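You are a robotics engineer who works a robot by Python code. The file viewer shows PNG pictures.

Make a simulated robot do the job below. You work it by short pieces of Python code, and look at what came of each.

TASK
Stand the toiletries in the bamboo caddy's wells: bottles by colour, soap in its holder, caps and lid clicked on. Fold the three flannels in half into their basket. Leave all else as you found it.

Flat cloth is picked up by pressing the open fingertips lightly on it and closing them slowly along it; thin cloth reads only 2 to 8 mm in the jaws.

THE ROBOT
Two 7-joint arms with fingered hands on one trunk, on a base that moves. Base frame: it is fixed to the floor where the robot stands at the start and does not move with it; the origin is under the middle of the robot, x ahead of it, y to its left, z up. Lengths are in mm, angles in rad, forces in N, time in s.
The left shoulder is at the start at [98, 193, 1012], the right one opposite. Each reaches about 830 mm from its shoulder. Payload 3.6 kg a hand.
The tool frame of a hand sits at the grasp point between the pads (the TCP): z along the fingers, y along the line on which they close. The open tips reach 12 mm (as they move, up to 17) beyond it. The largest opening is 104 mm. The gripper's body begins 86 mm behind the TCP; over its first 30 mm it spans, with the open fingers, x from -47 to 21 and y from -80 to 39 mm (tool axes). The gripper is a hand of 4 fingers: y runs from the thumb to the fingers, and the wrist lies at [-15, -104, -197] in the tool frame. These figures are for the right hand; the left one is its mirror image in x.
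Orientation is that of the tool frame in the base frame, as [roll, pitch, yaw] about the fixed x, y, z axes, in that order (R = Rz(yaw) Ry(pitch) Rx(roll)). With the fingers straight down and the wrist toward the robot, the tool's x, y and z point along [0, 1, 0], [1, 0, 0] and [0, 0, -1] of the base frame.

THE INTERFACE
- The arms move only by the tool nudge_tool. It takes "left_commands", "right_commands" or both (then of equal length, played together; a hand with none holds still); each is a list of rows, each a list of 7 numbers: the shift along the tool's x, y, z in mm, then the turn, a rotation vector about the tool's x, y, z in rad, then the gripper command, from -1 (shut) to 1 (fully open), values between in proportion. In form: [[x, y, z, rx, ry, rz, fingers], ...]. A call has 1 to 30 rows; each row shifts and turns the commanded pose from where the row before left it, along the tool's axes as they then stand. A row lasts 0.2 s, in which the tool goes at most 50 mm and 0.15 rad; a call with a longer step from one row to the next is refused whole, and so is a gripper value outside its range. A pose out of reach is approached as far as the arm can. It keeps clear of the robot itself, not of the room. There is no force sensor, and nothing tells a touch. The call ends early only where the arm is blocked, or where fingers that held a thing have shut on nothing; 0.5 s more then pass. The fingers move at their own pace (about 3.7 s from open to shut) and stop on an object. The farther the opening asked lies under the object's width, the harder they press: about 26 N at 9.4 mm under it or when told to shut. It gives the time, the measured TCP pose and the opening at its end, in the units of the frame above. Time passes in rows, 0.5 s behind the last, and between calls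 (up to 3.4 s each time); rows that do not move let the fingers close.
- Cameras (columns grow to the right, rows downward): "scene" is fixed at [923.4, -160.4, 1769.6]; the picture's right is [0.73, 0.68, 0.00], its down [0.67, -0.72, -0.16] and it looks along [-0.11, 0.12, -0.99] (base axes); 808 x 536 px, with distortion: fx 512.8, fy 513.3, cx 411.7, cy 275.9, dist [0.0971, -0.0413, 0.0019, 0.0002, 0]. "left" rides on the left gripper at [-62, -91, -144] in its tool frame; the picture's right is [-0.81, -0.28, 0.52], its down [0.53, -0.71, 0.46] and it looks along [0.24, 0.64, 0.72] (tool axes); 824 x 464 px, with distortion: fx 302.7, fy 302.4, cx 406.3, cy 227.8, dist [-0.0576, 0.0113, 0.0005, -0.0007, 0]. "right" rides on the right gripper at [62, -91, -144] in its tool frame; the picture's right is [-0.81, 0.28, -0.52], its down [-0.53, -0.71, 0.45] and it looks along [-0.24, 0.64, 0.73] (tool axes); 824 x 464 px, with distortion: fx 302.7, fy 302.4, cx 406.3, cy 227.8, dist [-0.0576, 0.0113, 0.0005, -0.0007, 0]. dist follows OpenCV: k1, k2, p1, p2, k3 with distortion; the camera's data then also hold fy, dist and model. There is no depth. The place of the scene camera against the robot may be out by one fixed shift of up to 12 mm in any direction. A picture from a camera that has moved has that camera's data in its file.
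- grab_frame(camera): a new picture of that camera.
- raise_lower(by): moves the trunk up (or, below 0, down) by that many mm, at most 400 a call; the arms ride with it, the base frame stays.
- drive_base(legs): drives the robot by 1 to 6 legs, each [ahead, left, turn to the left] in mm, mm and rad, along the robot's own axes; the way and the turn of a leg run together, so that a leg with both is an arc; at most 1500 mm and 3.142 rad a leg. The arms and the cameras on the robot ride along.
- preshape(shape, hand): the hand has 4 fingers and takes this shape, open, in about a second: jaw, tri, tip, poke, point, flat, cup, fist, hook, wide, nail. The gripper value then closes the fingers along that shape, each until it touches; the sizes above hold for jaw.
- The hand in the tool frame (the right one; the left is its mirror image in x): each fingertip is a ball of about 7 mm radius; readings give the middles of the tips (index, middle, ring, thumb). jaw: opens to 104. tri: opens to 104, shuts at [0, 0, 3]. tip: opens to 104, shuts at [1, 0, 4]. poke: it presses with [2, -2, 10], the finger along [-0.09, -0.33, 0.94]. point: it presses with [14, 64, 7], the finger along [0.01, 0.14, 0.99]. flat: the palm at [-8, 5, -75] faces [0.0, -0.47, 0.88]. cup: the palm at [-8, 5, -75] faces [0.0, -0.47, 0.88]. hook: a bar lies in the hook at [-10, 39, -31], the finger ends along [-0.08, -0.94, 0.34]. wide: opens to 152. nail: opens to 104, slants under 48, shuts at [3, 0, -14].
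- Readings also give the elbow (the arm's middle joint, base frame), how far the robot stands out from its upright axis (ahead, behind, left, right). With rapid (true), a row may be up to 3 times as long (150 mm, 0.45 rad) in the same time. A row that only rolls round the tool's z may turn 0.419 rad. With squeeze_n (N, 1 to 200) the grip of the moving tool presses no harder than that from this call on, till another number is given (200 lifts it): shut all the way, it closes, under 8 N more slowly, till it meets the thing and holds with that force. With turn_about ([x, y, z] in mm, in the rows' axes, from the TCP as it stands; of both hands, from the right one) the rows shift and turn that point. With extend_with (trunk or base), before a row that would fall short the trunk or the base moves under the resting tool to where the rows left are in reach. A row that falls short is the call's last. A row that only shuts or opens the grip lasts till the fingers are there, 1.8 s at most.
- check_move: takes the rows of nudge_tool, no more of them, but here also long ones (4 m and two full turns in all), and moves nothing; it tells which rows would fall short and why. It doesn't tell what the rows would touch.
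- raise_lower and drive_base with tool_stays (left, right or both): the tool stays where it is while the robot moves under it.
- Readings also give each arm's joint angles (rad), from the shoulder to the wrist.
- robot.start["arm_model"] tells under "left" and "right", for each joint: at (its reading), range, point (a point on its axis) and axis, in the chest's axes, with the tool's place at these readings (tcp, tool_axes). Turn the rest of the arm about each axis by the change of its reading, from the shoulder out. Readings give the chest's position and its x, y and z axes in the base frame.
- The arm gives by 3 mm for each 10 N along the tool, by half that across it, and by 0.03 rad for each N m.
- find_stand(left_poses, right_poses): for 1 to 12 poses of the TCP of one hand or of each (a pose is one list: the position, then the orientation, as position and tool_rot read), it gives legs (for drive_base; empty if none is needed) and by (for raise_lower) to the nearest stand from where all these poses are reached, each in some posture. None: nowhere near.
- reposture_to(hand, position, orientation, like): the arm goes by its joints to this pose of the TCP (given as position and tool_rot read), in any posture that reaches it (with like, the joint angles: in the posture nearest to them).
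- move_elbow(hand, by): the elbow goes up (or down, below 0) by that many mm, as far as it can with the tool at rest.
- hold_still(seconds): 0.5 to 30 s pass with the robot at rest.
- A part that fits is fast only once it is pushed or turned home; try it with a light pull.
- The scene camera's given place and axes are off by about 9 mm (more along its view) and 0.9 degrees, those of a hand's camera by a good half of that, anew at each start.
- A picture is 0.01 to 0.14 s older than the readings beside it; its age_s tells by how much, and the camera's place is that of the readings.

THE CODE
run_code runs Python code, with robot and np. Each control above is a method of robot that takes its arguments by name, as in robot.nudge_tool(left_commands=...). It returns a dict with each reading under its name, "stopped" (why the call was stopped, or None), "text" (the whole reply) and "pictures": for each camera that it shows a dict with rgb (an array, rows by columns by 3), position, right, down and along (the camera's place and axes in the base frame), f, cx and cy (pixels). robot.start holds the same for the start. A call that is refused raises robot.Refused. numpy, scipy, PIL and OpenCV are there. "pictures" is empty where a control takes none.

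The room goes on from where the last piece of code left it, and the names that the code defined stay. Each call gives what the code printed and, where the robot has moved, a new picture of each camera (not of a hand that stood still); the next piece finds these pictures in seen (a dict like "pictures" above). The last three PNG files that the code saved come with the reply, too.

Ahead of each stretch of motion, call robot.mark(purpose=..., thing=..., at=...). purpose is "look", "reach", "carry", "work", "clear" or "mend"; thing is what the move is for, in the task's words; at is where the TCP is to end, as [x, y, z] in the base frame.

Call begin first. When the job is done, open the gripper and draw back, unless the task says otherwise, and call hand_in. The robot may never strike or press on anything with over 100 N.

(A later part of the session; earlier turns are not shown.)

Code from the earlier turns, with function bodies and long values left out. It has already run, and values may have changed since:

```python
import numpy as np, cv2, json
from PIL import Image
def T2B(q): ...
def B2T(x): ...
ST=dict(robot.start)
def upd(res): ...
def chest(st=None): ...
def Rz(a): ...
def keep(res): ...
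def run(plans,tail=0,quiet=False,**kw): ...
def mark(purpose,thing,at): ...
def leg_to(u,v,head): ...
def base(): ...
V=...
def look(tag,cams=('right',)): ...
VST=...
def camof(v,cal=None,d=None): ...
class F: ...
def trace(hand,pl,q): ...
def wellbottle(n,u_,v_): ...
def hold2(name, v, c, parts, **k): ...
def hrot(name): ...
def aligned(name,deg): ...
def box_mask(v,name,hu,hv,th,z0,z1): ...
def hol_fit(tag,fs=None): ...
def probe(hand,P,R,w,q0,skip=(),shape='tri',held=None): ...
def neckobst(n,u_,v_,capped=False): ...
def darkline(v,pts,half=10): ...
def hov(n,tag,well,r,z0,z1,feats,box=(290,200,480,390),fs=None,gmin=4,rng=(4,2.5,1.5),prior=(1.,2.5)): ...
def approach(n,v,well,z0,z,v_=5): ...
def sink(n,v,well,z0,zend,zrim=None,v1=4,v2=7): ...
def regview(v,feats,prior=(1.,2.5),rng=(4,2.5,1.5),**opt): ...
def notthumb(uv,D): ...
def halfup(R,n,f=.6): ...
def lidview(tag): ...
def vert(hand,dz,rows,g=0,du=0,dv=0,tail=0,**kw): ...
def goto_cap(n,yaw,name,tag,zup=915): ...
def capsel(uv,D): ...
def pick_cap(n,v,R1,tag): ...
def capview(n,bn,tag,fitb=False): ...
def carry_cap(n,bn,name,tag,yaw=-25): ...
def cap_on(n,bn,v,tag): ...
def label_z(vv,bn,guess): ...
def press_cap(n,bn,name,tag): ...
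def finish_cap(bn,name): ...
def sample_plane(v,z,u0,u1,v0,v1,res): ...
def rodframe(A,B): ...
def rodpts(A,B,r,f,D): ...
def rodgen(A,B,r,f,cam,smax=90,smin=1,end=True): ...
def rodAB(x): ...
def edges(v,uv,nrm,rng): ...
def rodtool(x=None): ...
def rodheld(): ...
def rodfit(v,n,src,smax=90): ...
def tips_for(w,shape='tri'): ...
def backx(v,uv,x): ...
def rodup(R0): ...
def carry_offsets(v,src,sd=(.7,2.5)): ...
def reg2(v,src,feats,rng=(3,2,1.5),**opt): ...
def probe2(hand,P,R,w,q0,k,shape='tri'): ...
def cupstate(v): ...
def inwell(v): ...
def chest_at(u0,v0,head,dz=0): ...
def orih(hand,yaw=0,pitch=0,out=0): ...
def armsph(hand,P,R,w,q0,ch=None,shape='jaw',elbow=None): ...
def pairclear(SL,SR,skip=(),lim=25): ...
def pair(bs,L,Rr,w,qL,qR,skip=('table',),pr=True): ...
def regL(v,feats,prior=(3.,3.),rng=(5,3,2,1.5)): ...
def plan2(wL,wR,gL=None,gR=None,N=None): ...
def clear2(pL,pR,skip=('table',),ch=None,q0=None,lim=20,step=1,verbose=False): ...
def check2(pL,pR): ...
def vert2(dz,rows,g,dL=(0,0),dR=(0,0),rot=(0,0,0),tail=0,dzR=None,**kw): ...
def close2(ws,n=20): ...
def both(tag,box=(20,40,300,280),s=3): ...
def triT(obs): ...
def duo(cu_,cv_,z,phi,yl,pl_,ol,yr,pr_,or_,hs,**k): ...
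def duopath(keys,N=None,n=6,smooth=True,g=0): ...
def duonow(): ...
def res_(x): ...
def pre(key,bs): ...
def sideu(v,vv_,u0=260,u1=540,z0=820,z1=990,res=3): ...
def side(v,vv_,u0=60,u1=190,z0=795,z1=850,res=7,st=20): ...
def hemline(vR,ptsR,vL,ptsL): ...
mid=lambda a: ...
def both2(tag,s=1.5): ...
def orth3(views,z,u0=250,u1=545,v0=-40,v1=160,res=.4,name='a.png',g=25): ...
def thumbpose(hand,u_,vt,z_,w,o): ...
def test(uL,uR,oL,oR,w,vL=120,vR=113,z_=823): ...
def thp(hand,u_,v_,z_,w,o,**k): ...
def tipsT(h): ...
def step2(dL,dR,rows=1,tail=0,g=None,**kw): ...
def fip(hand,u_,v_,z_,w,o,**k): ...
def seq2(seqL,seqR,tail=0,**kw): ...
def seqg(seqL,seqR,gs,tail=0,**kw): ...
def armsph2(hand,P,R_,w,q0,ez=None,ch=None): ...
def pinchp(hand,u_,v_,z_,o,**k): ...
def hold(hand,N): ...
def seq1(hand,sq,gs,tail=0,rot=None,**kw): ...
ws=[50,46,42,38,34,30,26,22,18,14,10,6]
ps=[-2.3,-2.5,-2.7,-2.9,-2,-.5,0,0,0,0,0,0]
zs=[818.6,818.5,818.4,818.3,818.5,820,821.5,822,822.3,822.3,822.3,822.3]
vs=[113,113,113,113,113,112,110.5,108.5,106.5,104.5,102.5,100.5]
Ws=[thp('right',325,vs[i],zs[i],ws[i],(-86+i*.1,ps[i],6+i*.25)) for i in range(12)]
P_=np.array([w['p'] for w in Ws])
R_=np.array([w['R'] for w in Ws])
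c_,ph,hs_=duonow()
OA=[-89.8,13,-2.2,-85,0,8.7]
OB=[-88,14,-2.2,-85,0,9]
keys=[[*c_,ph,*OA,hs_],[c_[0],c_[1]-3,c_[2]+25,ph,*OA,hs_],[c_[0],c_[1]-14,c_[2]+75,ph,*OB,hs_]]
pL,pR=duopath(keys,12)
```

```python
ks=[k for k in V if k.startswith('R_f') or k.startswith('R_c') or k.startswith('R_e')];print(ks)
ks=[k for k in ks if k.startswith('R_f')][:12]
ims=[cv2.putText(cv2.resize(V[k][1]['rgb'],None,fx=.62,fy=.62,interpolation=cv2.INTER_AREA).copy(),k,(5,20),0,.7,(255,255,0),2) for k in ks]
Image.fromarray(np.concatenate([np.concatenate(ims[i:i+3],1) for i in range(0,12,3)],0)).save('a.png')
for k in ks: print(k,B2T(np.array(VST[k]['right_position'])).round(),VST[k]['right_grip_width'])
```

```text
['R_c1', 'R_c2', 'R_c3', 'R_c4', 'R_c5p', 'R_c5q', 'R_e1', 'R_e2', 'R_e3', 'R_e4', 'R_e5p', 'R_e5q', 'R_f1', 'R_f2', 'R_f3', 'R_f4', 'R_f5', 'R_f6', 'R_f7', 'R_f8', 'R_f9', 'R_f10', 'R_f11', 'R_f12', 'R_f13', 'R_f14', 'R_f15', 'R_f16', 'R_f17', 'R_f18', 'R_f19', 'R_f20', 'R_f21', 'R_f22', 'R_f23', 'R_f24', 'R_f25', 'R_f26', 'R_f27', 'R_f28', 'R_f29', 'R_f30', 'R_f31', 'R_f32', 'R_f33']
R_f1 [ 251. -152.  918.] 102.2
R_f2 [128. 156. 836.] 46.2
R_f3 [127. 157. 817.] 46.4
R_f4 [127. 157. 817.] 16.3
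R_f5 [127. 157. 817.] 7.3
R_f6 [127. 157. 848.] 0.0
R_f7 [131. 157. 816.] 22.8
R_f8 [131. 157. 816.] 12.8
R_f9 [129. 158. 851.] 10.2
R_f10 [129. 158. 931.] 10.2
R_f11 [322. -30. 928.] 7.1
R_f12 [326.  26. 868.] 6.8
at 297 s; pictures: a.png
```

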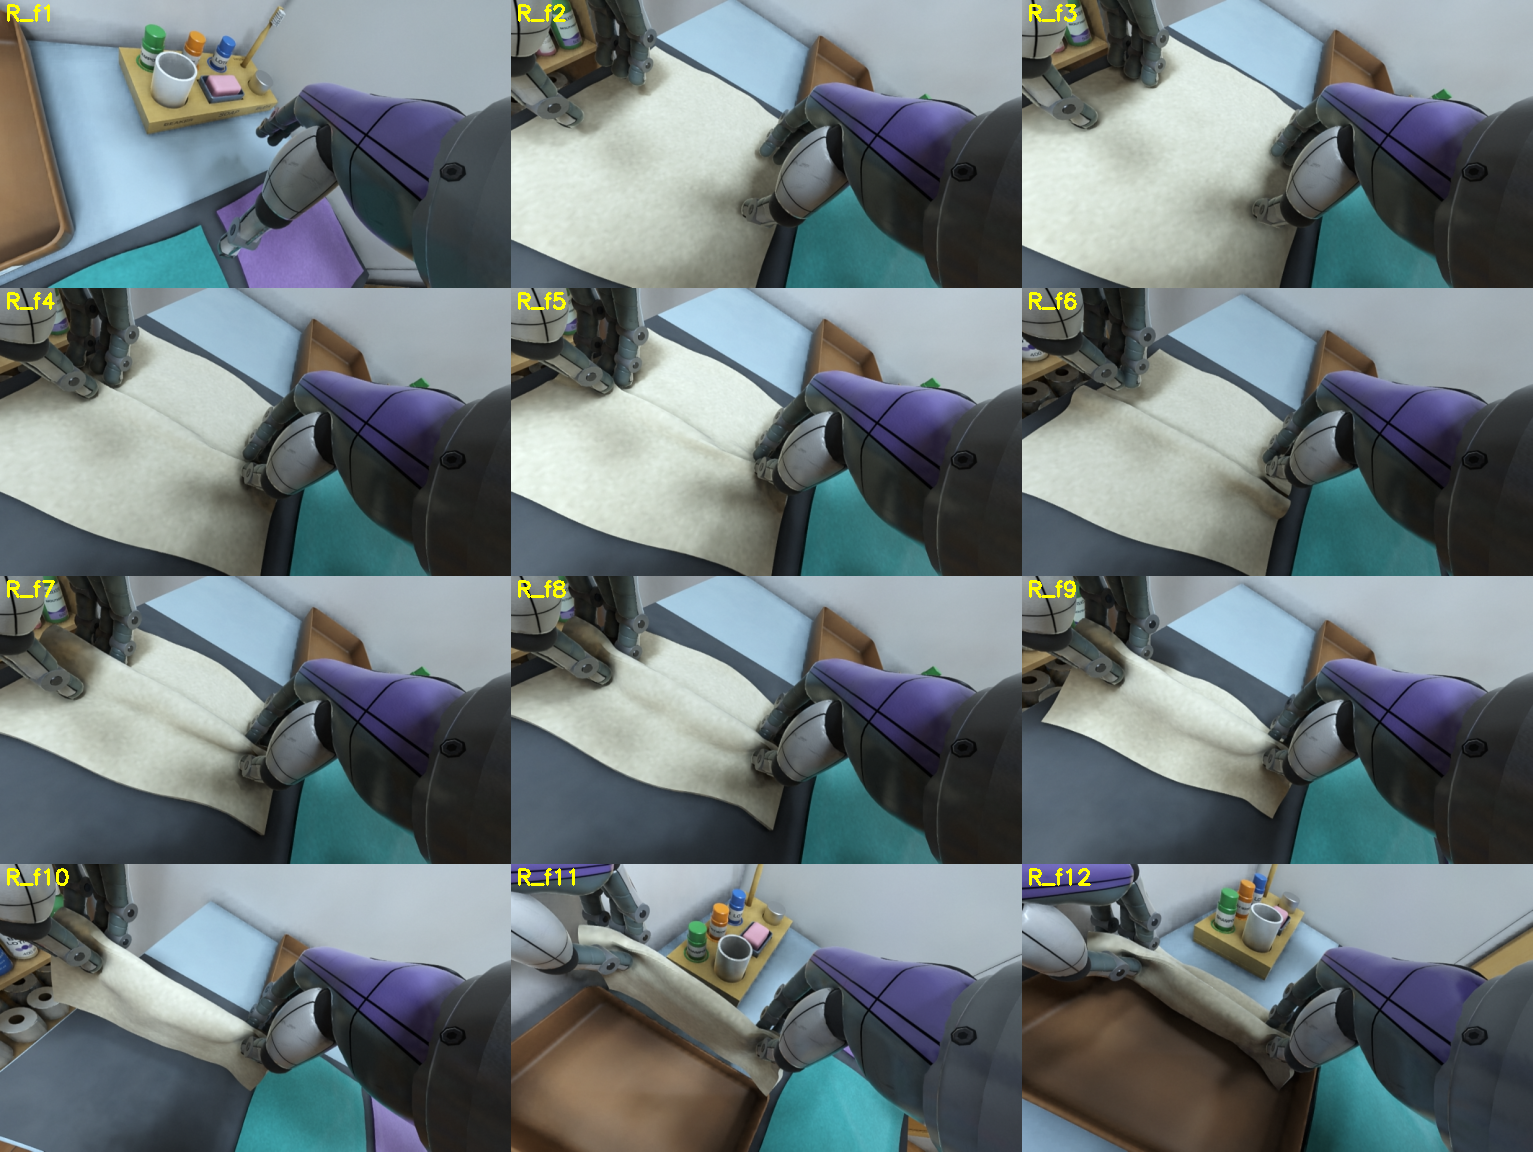

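```python
print(base(),chest())
for k in ('R_f2','R_f10'):
    s=VST[k];print(k,s['robot x, y, heading'],B2T([*s['robot x, y, heading'][:2],0]),s['left_joint angles'],s['right_joint angles'],B2T(s['left_elbow']),B2T(s['right_elbow']),B2T(s['left_position']),s['chest position'])
```

```text
(array([-192.3,  151.1]), np.float64(-2.65)) (array([ 544.4,   54.8, 1023.4]), array([[ 0.74, -0.37,  0.56],
       [ 0.29,  0.93,  0.23],
       [-0.61,  0.  ,  0.8 ]]))
R_f2 [303.1, -14.2, 0.433] [-358.45  183.45    0.  ] [1.974, 0.958, -1.222, 2.36, 0.963, -1.534, 1.353] [2.442, 0.613, -1.733, 2.257, -2.114, 1.412, -1.381] [-61.08 615.85 973.  ] [   9.13 -165.4  1067.  ] [126.84 308.69 835.6 ] [380.3, 20.5, 1024.5]
R_f10 [303.1, -14.2, 0.433] [-358.45  183.45    0.  ] [2.155, 0.894, -1.065, 2.292, 1.206, -1.703, 1.309] [2.599, 0.614, -1.571, 2.183, -1.854, 1.491, -1.506] [ -42.78  603.   1013.  ] [  -5.19 -165.4  1113.  ] [126.9  308.11 930.2 ] [380.2, 20.4, 1025.2]
at 297 s; pictures: none, as the robot has not moved
```

```python
BM=(-405,200,0)
c_,ph,hs2=duonow();print(c_,ph,hs2)
# where the hands will be after the drive
b0,h0=base();dh=BM[2]-h0;xy=np.array(BM[:2])+Rz(np.radians(dh))[:2,:2]@(c_[:2]-b0);print(xy,dh)
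OS=[0,.7,6,0,.7,6]
k0=[*xy,928,ph+dh,-88+dh,14,-2.2,-85+dh,0,9,hs2]
keys=[k0,[140,185,930,-60,-58,10,1,-56,0,9,hs2],[85,215,922,-28,-26,5,4,-25,0,8,hs2],[30,238,890,0,0,2,6,0,2,6,hs2],[28,240,866,0,*OS,hs2],[78,240,820,0,*OS,hs2],[200,240,820,0,*OS,hs2]]
qL=np.array(ST['left_joint angles']);qR=np.array(ST['right_joint angles']);ch=chest_at(*BM)
for i in range(len(keys)-1):
  for a in (0,.5,1):
    k=np.array(keys[i])*(1-a)+np.array(keys[i+1])*a;A_,B_=duo(*k)
    SL,qL,eL,EL=armsph('left',A_['p'],A_['R'],6,qL,ch);SR,qR,eR,ER=armsph('right',B_['p'],B_['R'],6,qR,ch)
    if a>0 or i==0: print(k[:4].round(),pairclear(SL,SR,('table',),20),round(eL,1),round(eR,1),qL.round(2),EL.round(),qR.round(2),ER.round())
```

```text
[396.38  73.7  896.99] -89.62940365329197 69.52419023476945
[186.63 149.9 ] 2.65
[187. 150. 928. -87.] {'LR': (13.6, 62, 18)} 0.0 0.0 [ 2.27  0.25 -1.3   0.85  2.1  -1.22 -0.96] [   3.  439. 1033.] [ 2.77  0.17 -1.87  1.64 -1.41  1.92 -0.36] [ -37.  -23. 1166.]
[163. 167. 929. -73.] {'LR': (16.2, 18, 18)} 0.0 0.0 [ 2.29  0.5  -1.38  1.3   1.95 -1.03 -0.51] [ -19.  513. 1037.] [ 2.8   0.25 -1.83  1.84 -1.47  1.86 -0.45] [ -45.  -47. 1174.]
[140. 185. 930. -60.] {'LR': (11.5, 18, 18)} 0.0 0.0 [ 2.36  0.68 -1.46  1.61  1.75 -0.95 -0.07] [ -46.  562. 1050.] [ 2.82  0.32 -1.79  2.   -1.54  1.8  -0.57] [ -53.  -69. 1177.]
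[112. 200. 926. -44.] {'LR': (5.9, 18, 18)} 0.0 0.0 [ 2.42  0.82 -1.5   1.9   1.49 -1.    0.45] [ -75.  597. 1059.] [ 2.82  0.42 -1.77  2.15 -1.63  1.7  -0.75] [ -61.  -98. 1174.]
[ 85. 215. 922. -28.] {'LR': (2.5, 18, 18)} 0.0 0.0 [ 2.47  0.91 -1.51  2.14  1.33 -1.16  0.9 ] [ -98.  618. 1065.] [ 2.81  0.51 -1.74  2.26 -1.71  1.59 -0.95] [ -69. -125. 1166.]
[ 58. 226. 906. -14.] {'LR': (-1.1, 18, 18)} 0.0 0.0 [ 2.49  0.97 -1.52  2.35  1.23 -1.32  1.26] [-111.  630. 1065.] [ 2.78  0.57 -1.76  2.35 -1.8   1.5  -1.09] [ -70. -139. 1155.]
[ 30. 238. 890.   0.] {'LR': (-2.9, 18, 18)} 3.8 0.0 [ 2.47  0.97 -1.49  2.51  1.21 -1.53  1.6 ] [-110.  629. 1062.] [ 2.75  0.6  -1.77  2.42 -1.9   1.4  -1.23] [ -70. -150. 1143.]
[ 29. 239. 878.   0.] {'LR': (-2.7, 18, 18)} 5.5 0.0 [ 2.37  0.97 -1.43  2.51  1.17 -1.56  1.58] [-106.  629. 1044.] [ 2.72  0.6  -1.79  2.42 -1.93  1.39 -1.22] [ -65. -148. 1137.]
[ 28. 240. 866.   0.] {'LR': (-2.4, 18, 18)} 6.9 0.0 [ 2.29  0.97 -1.4   2.51  1.13 -1.57  1.57] [-104.  629. 1029.] [ 2.7   0.59 -1.81  2.43 -1.96  1.39 -1.2 ] [ -61. -146. 1131.]
[ 53. 240. 843.   0.] {'LR': (-2.4, 18, 18)} 0.0 0.0 [ 2.18  0.97 -1.4   2.47  1.01 -1.53  1.53] [-103.  629. 1007.] [ 2.63  0.58 -1.87  2.36 -2.05  1.34 -1.24] [ -53. -145. 1114.]
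[ 78. 240. 820.   0.] {'LR': (-2.4, 18, 18)} 0.0 0.0 [ 2.13  0.95 -1.44  2.38  0.93 -1.46  1.48] [-100.  626.  995.] [ 2.58  0.57 -1.92  2.28 -2.13  1.29 -1.27] [ -46. -143. 1098.]
[139. 240. 820.   0.] {'LR': (-2.4, 18, 18)} 0.0 0.0 [ 2.13  0.88 -1.45  2.15  0.94 -1.37  1.35] [-84. 611. 995.] [ 2.55  0.55 -1.92  2.05 -2.1   1.18 -1.44] [ -40. -136. 1091.]
[200. 240. 820.   0.] {'LR': (-2.4, 18, 18)} 0.0 0.0 [ 2.14  0.79 -1.45  1.9   0.97 -1.28  1.2 ] [-64. 589. 994.] [ 2.51  0.49 -1.92  1.8  -2.04  1.08 -1.62] [ -30. -120. 1083.]
at 297 s; pictures: none, as the robot has not moved
```

```python
BM=(-420,200,0)
keys=[[*c_,ph,*OB,hs2],[c_[0]-4,c_[1]-4,925,ph,-87,14,-2,-85,0,9.5,hs2]]
pL,pR=duopath(keys,4)
clear2(pL,pR)
mark('mend','cream flannel: carry it to the mat to unfold it',T2B([80,170,820]))
res=run({'left':pL,'right':pR},squeeze_n=20,quiet=True)
res=upd(robot.drive_base(legs=[leg_to(*BM)]));keep(res);print(res['stopped'],base(),duonow(),ST['left_grip_width'],ST['right_grip_width'])
```

```text
largest step 8.4 0.005
rows 4 clear {'LR': (14.4, 0), 'Lmop': (6.0, 0)} ikerr [0. 0.] 
  qL [ 2.26  0.27 -1.31  0.91  2.08 -1.19 -0.91] [ 226.  377. 1030.] qR [ 2.77  0.19 -1.87  1.68 -1.41  1.92 -0.33] [ 164.  -94. 1166.]
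None (array([-414.2,  197.7]), np.float64(-0.47)) (array([171.5 , 146.45, 925.09]), np.float64(-86.81885185594297), np.float64(69.52350920778244)) 5.4 6.8
at 300 s; pictures: scene, right, left
```

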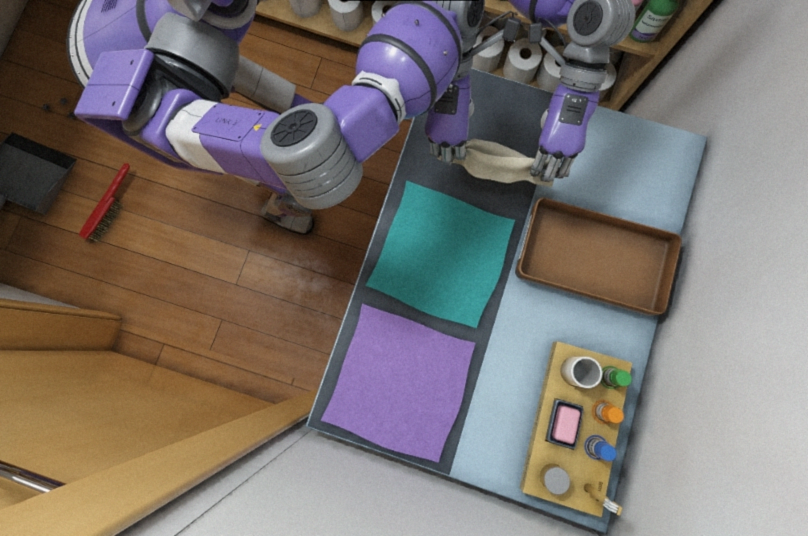

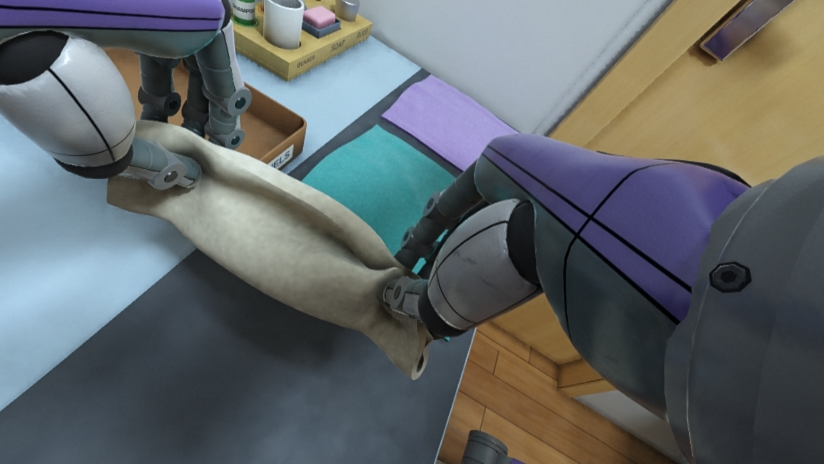

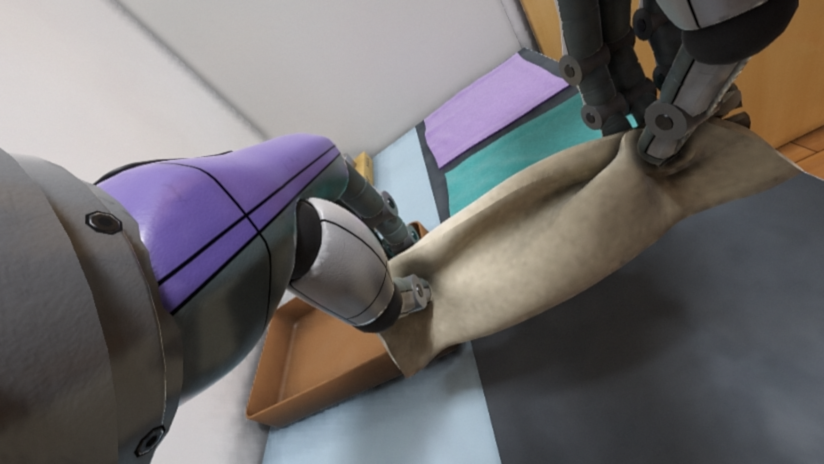

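```python
look('f34',('left','right','scene'))
def crop(v_,x0,y0,x1,y1,s,gam=.8):
    a_=cv2.resize(V[v_][1]['rgb'][y0:y1,x0:x1],None,fx=s,fy=s,interpolation=cv2.INTER_CUBIC);return (255*(a_/255.)**gam).astype('uint8')
Image.fromarray(np.concatenate([crop('S_f34',420,110,600,220,7),crop('L_f34',614,60,824,220,6)],0)).save('a.png')
Image.fromarray(crop('R_f34',340,250,480,400,6)).save('b.png')
print(triT([('R_f34',(416,379)),('L_f34',(803,172))]),triT([('R_f34',(107,203)),('L_f34',(409,377))]))
```

```text
(array([ 68.7, 181.2, 902. ]), [array([-0.2, -1.5]), array([3.3, 0.3])]) (array([261.2, 194.5, 905.6]), [array([0.7, 1.8]), array([-1.7, -0.6])])
at 300 s; pictures: a.png, b.png
```

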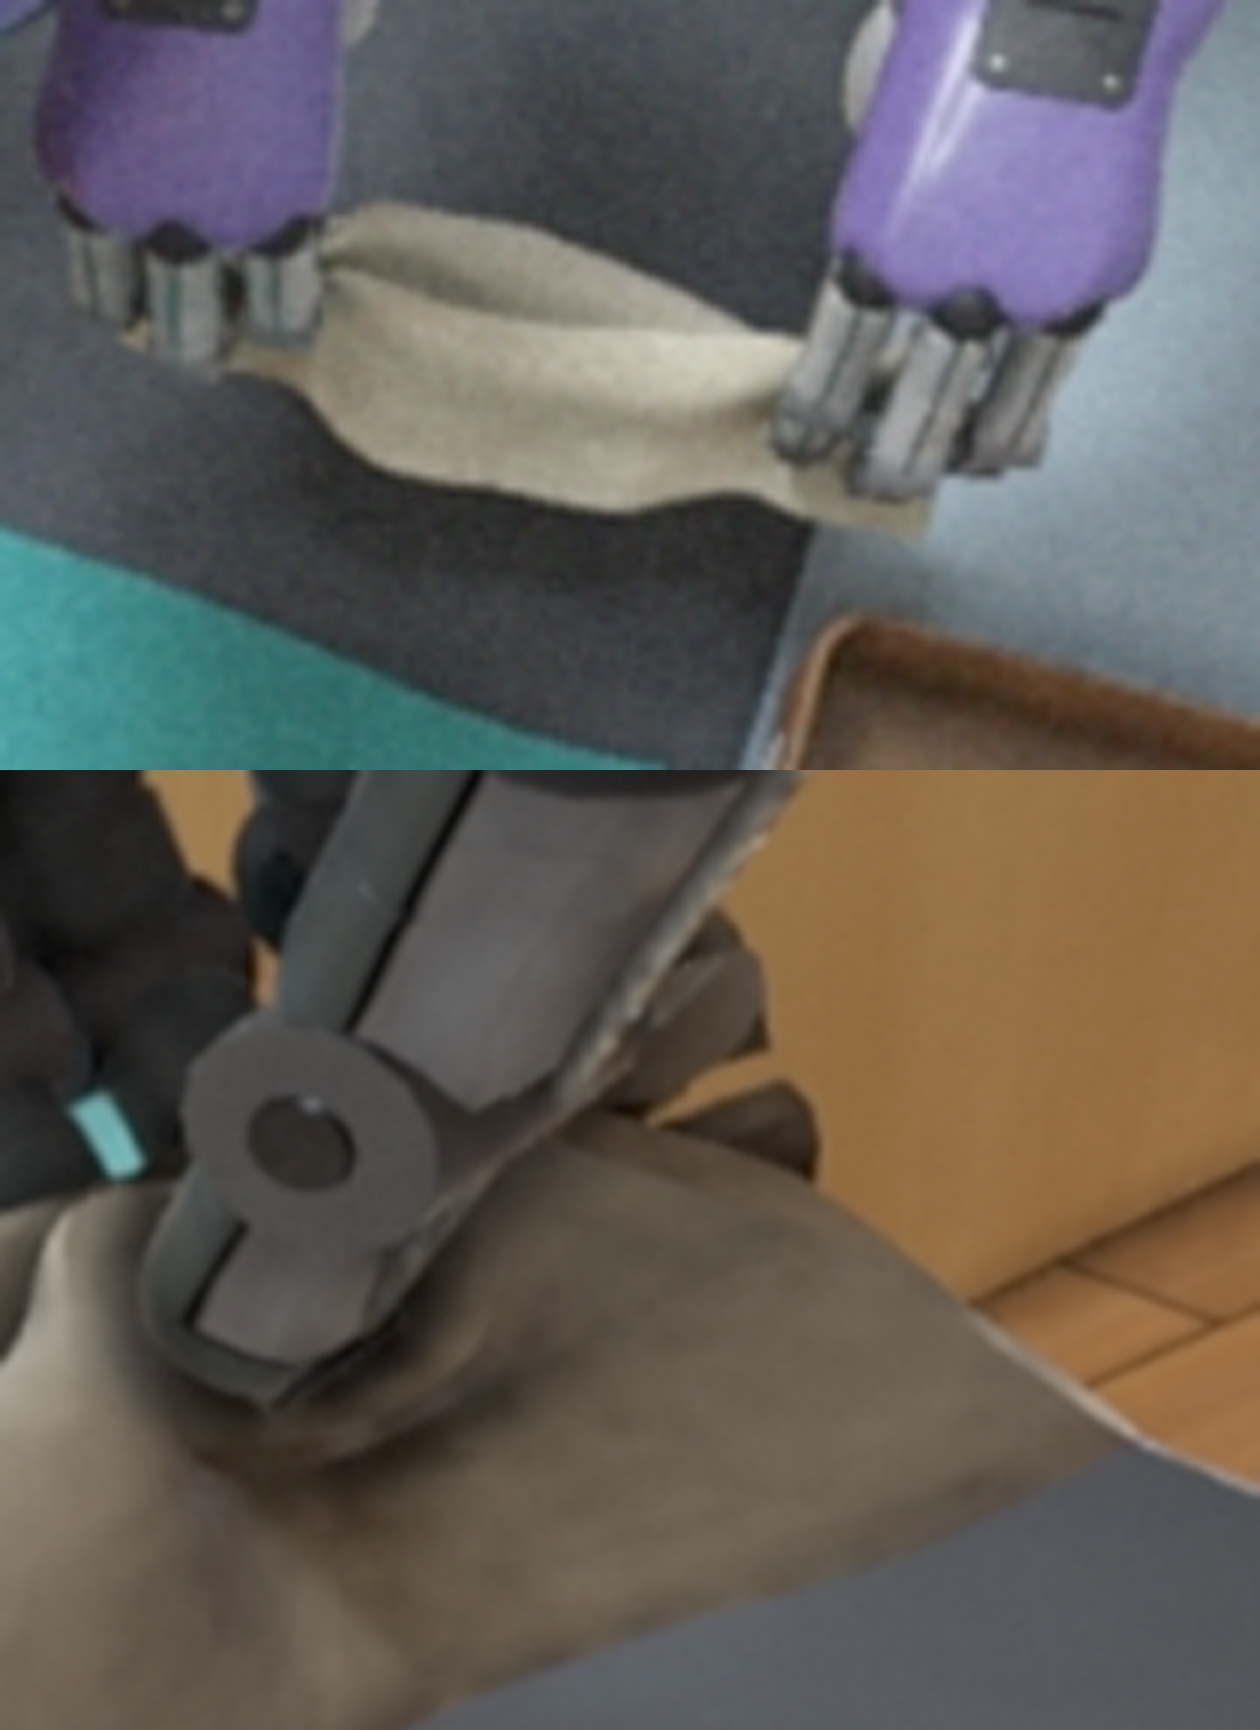

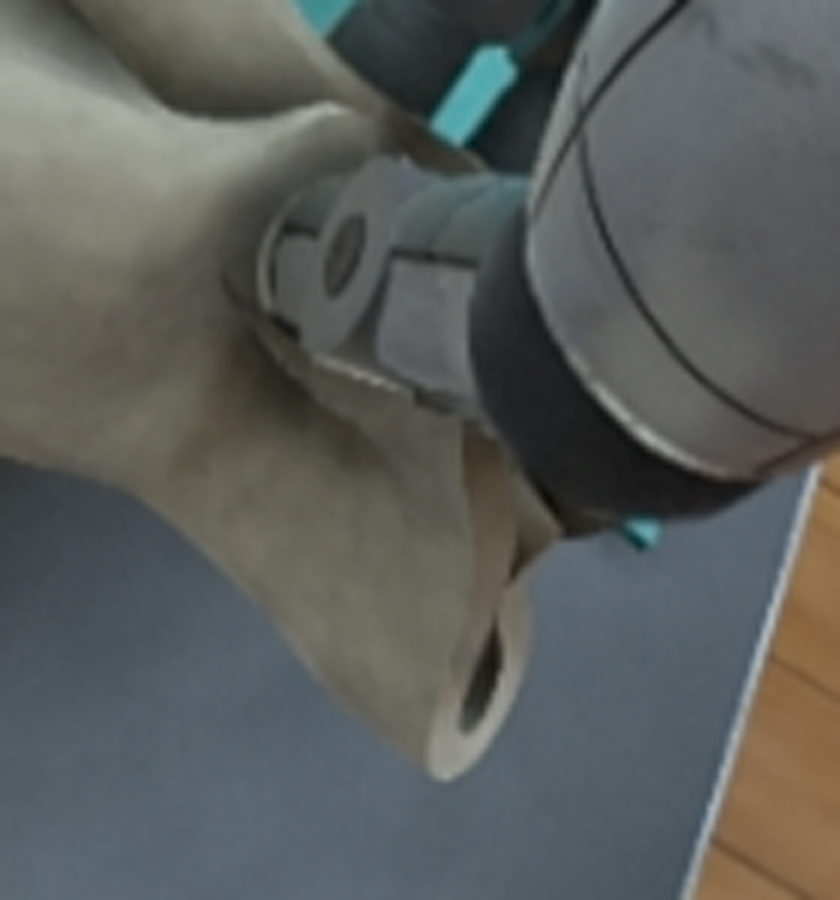

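```python
c_,ph,hs2=duonow()
OS9=[0,.7,8.5,0,.7,8.5]
keys=[[*c_,ph,-84.5,14,-2,-82.5,0,9.5,hs2],[135,185,925,-60,-58,10,2,-56,0,10,hs2],[92,218,905,-28,-26,5,6,-25,0,9.5,hs2],[66,238,862,-3,-3,2,8.5,-3,1,8.5,hs2],[68,240,836,0,*OS9,hs2],[70,240,819,0,*OS9,hs2]]
pL,pR=duopath(keys,22)
clear2(pL,pR,step=2)
```

```text
largest step 18.6 0.105
rows 22 clear {'LR': (11.6, 12)} ikerr [0. 0.] 
  qL [ 2.29  0.98 -1.65  2.38  0.94 -1.32  1.55] [-117.  633. 1025.] qR [ 2.59  0.6  -1.95  2.28 -2.16  1.22 -1.25] [ -62. -149. 1100.]
at 300 s; pictures: none, as the robot has not moved
```

```python
mark('mend','cream flannel: set it on the mat to unfold it',pR[0][-1])
res=run({'left':pL,'right':pR},squeeze_n=20);print(tipsT('left'),tipsT('right'))
both2('f35')
orth3(('R_f35','L_f35','S_f35'),808,u0=-10,u1=270,v0=115,v1=365,res=.5,name='b.png')
```

```text
left rows 22 err [-0.73 -0.28  1.88] [-0.09  0.21  0.03]
right rows 22 err [-0.28  1.44  2.48] [ 0.1  -0.42  0.17]
t 304.7 stopped: None
left T [ 65.7 309.7 823.8] w 3.2 elbowT [-118.  632. 1041.] q [2.386, 0.97, -1.744, 2.374, 0.958, -1.276, 1.581]
   tips [[-5.8, 9.8, 4.8], [11.2, 11.0, 5.3], [27.4, 3.8, -0.3], [4.7, -6.3, 1.9]]
right T [ 66.2 171.5 824.4] w 3.1 elbowT [ -59. -157. 1070.] q [2.459, 0.632, -1.813, 2.283, -2.183, 1.321, -1.321]
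   tips [[6.9, 13.4, 5.4], [-10.9, 5.3, 2.0], [-28.1, 2.9, -0.4], [10.6, -5.0, 2.5]]
   TEXT ["left joints allow a turn about the tool's z of: [4.189, -1.571]", "right joints allow a turn about the tool's z of: [5.061, -1.047]"]
[[ 75.6 303.2 820. ]
 [ 76.8 320.  817. ]
 [ 69.5 336.8 820. ]
 [ 59.4 314.  821.2]] [[ 79.7 179.1 820.4]
 [ 71.6 161.  820.9]
 [ 69.2 143.6 820.7]
 [ 61.2 182.3 823.4]]
at 305 s; pictures: scene, right, left, a.png, b.png
```

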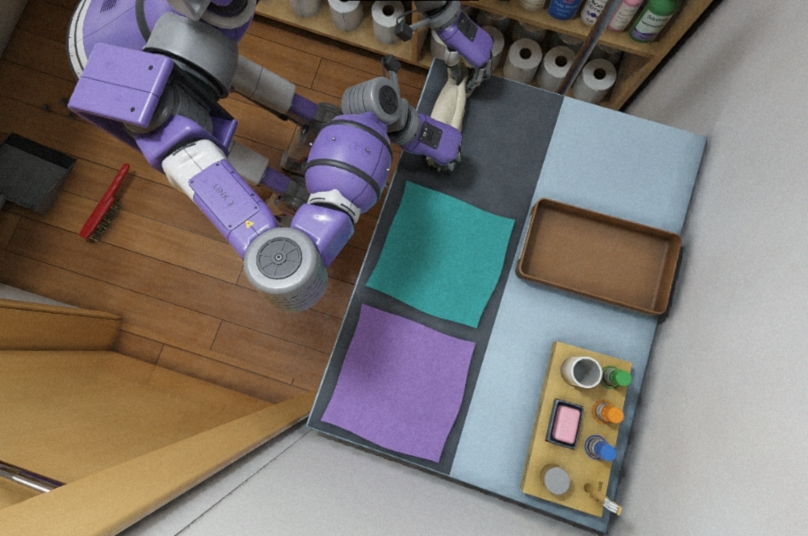

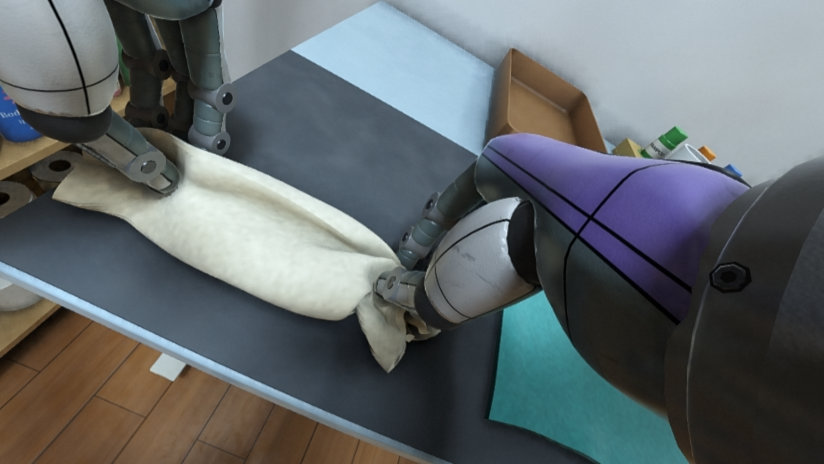

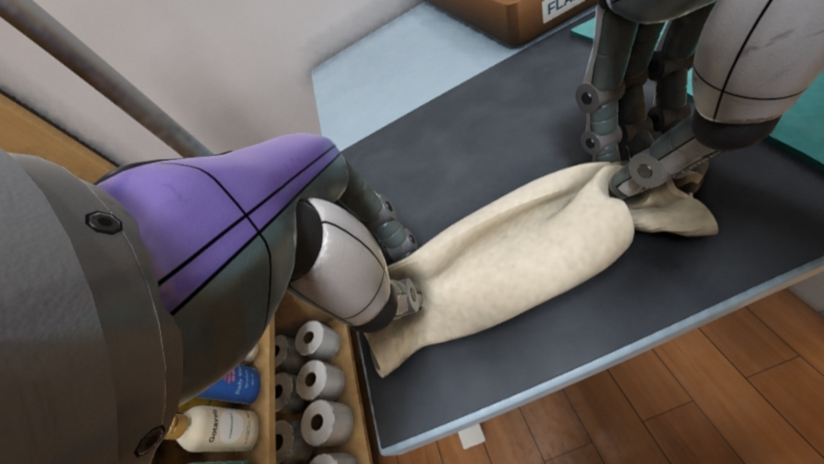

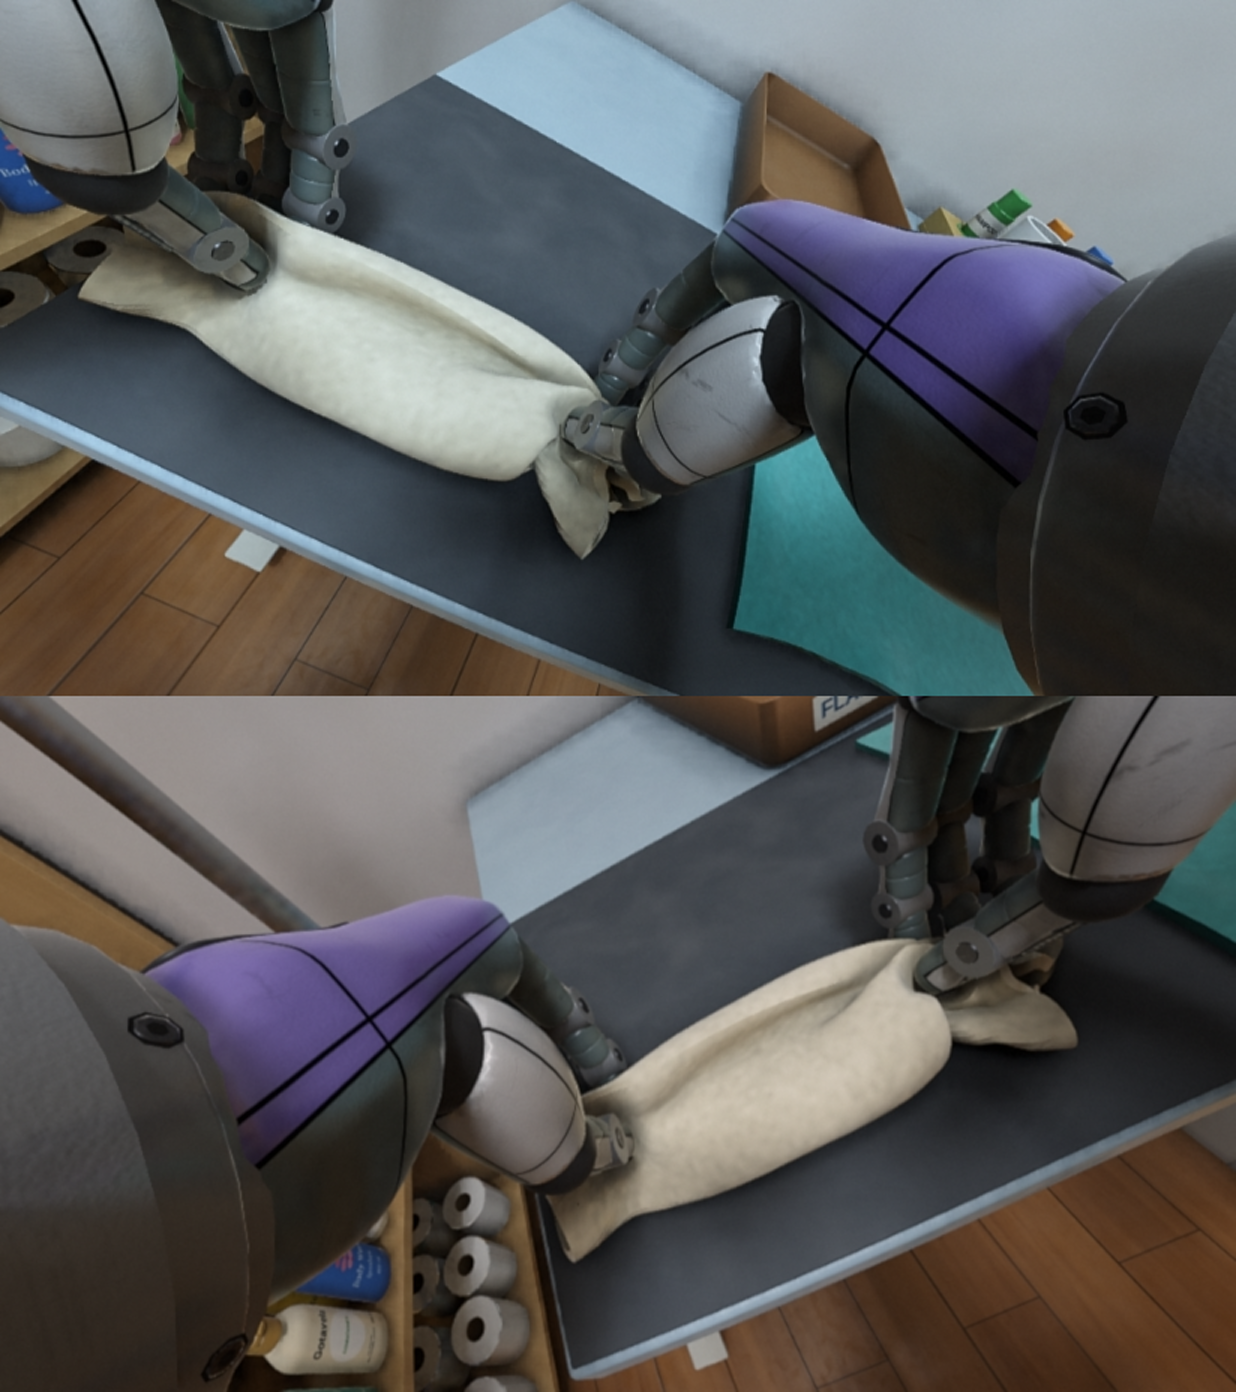

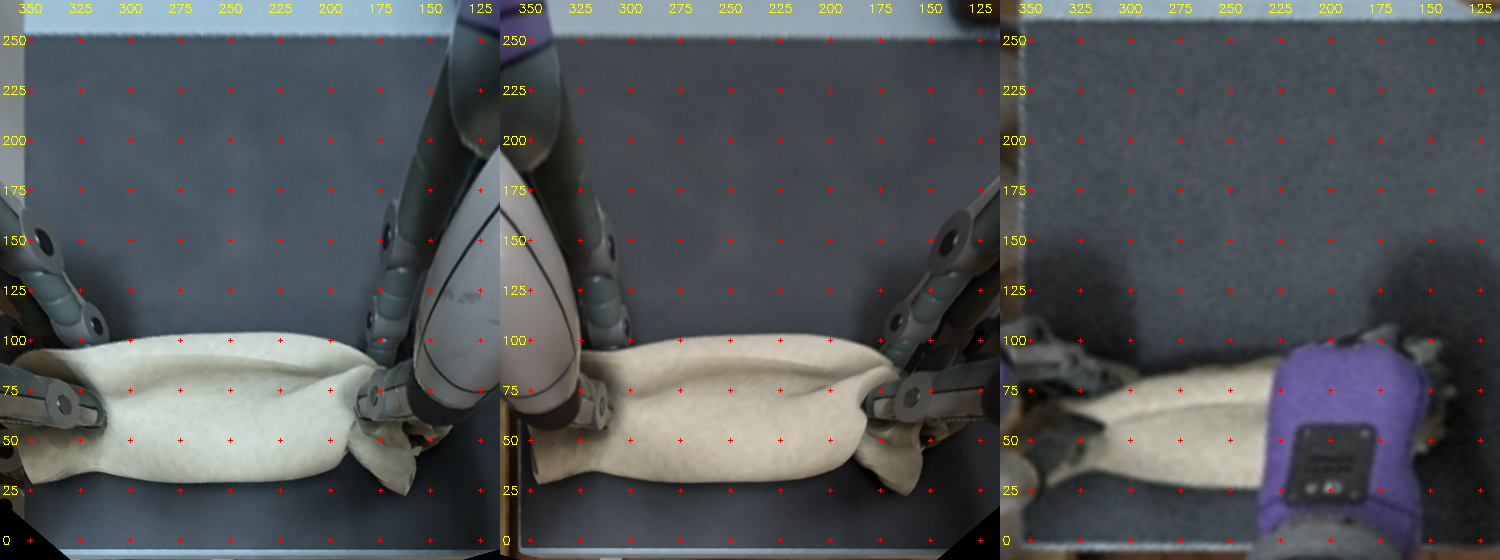

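```python
n=11
sq=[(0,0,4)]+[(2.2,0,.3)]*7+[(2.2,0,5)]*3
seqg(sq,sq,list(np.linspace(10,62,n)),squeeze_n=200)
both2('f36')
orth3(('R_f36','L_f36','S_f36'),808,u0=-10,u1=270,v0=115,v1=365,res=.5,name='b.png')
```

```text
left asked [22.   0.  21.1] went [21.7  0.1 20. ] tips [[125.5, 319.6, 838.9], [48.8, 308.8, 840.5]] w 59.8 None
right asked [22.   0.  21.1] went [22.6 -1.6 18.6] tips [[127.8, 159.3, 838.3], [49.8, 170.4, 839.3]] w 60.0 None
at 307 s; pictures: scene, right, left, a.png, b.png
```

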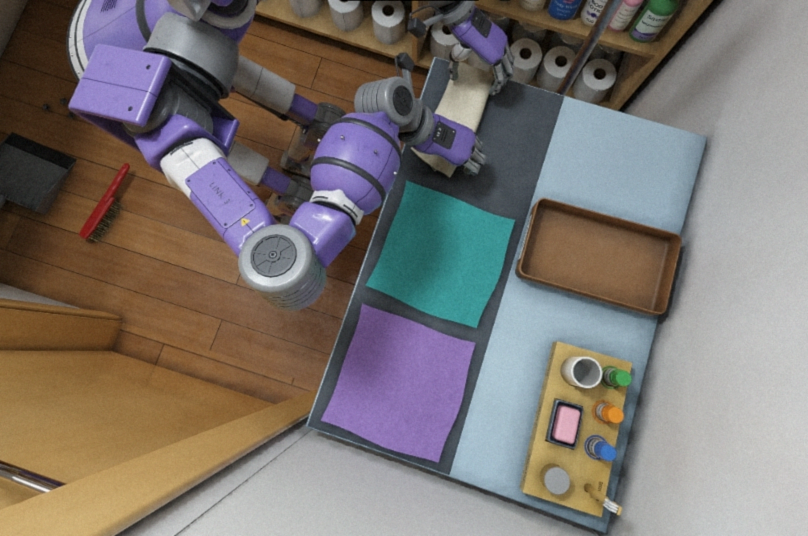

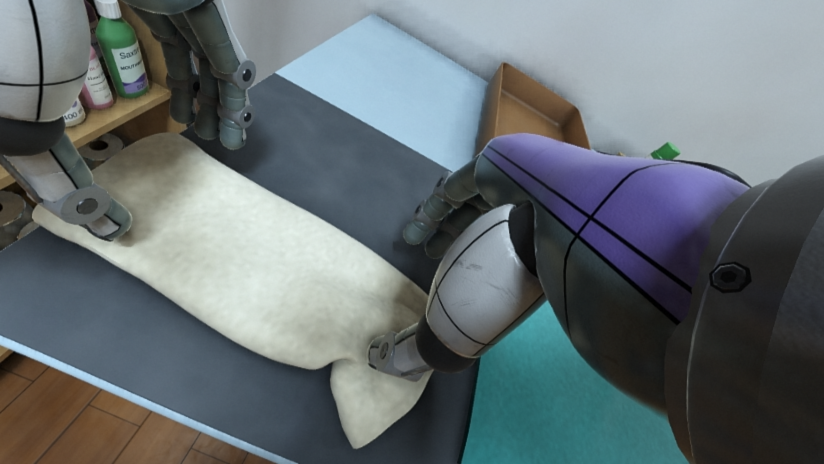

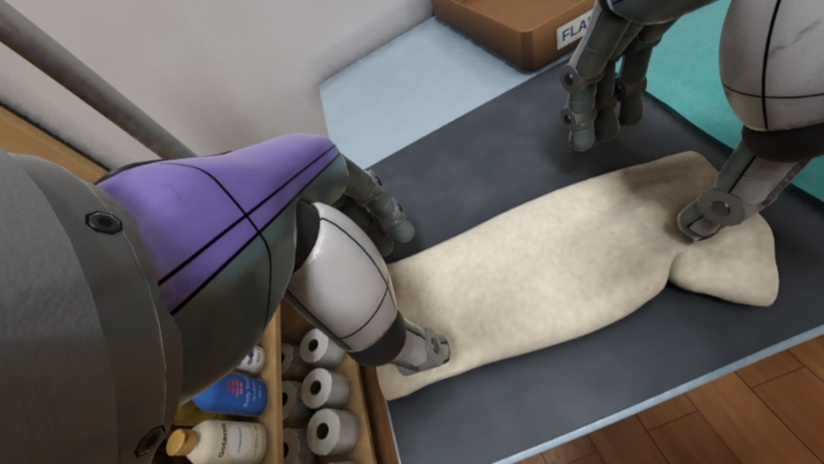

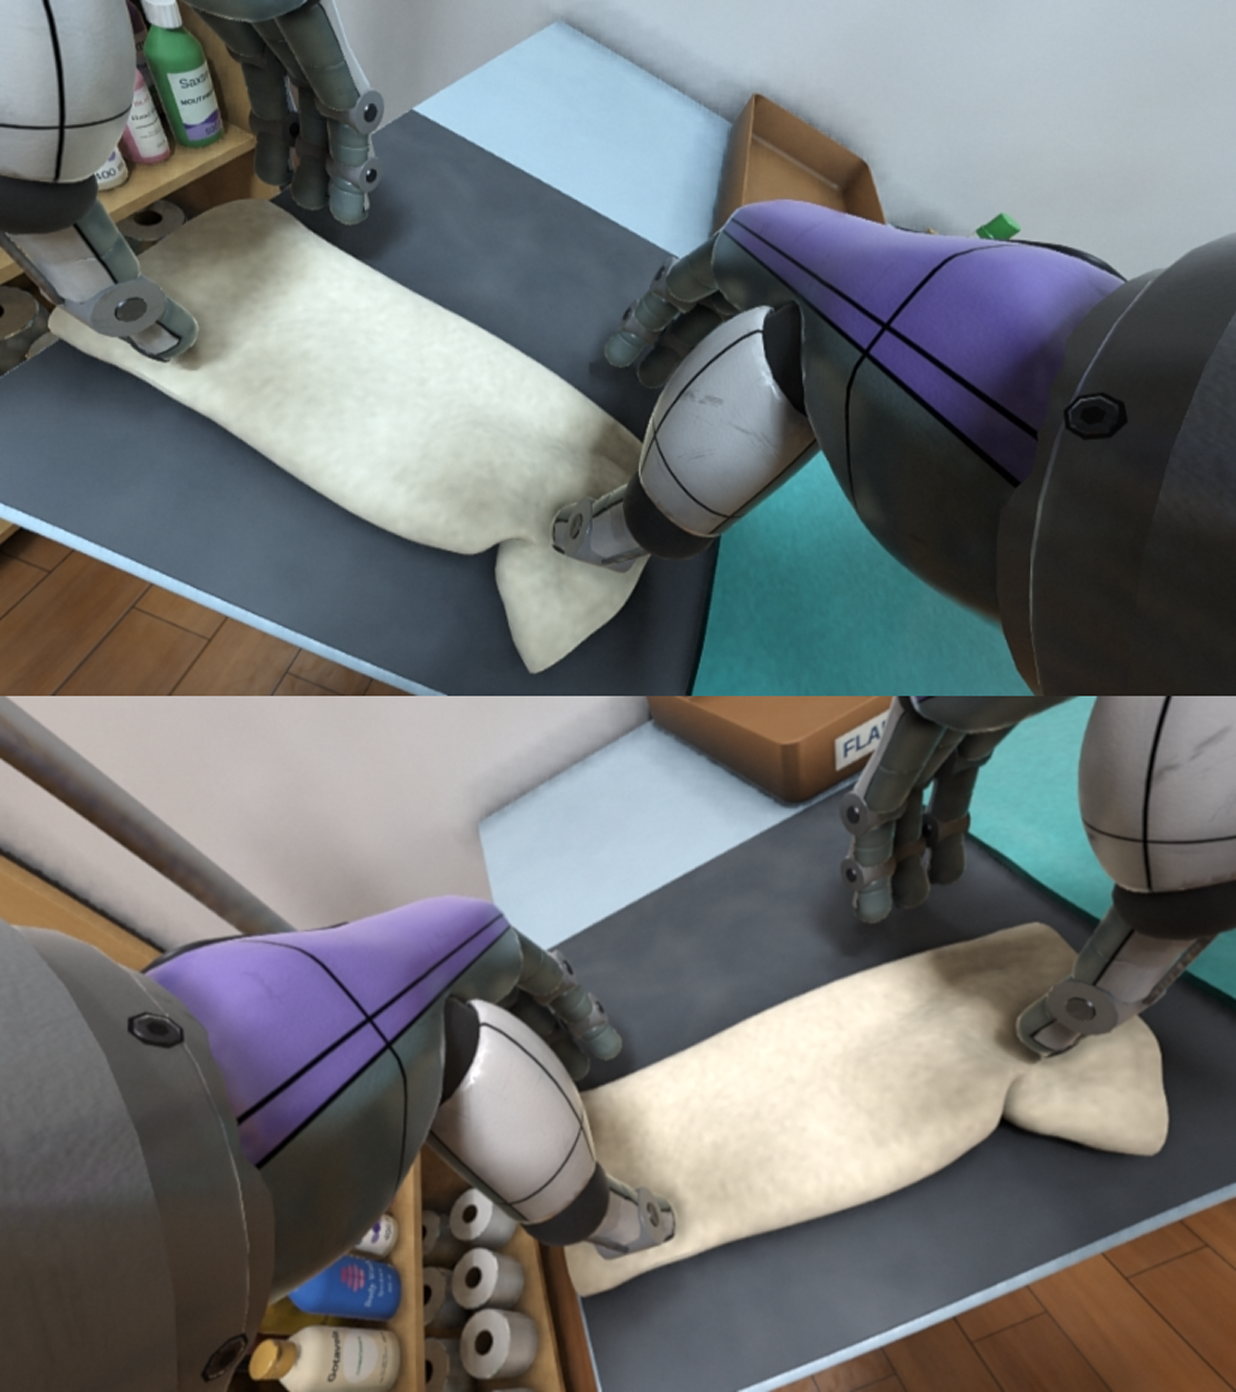

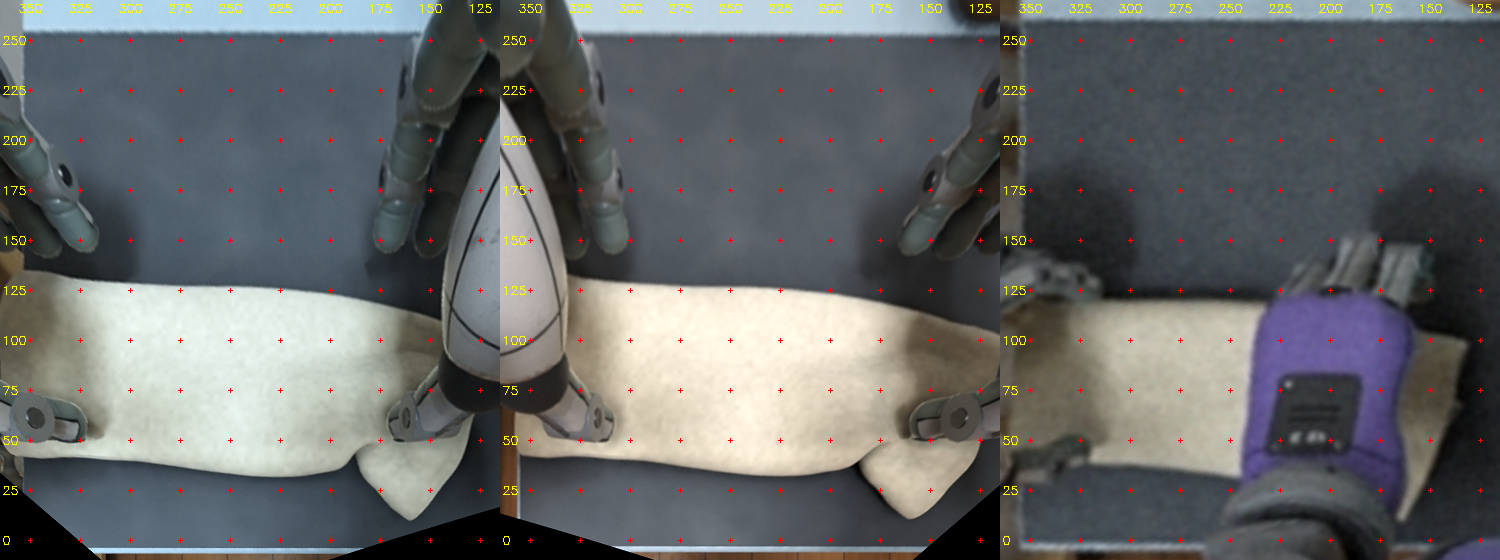

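```python
Image.fromarray(crop('S_f36',400,50,520,190,8,1.0)).save('a.png')
Image.fromarray(np.concatenate([crop('L_f36',604,130,804,320,6,1.8),crop('R_f36',280,270,480,460,6,1.8)],0)[::1]).resize((800,1520)).save('b.png')
print(B2T(camof('S_f36')['position']))
```

```text
[ 133.18 -208.61 1752.8 ]
at 307 s; pictures: a.png, b.png
```

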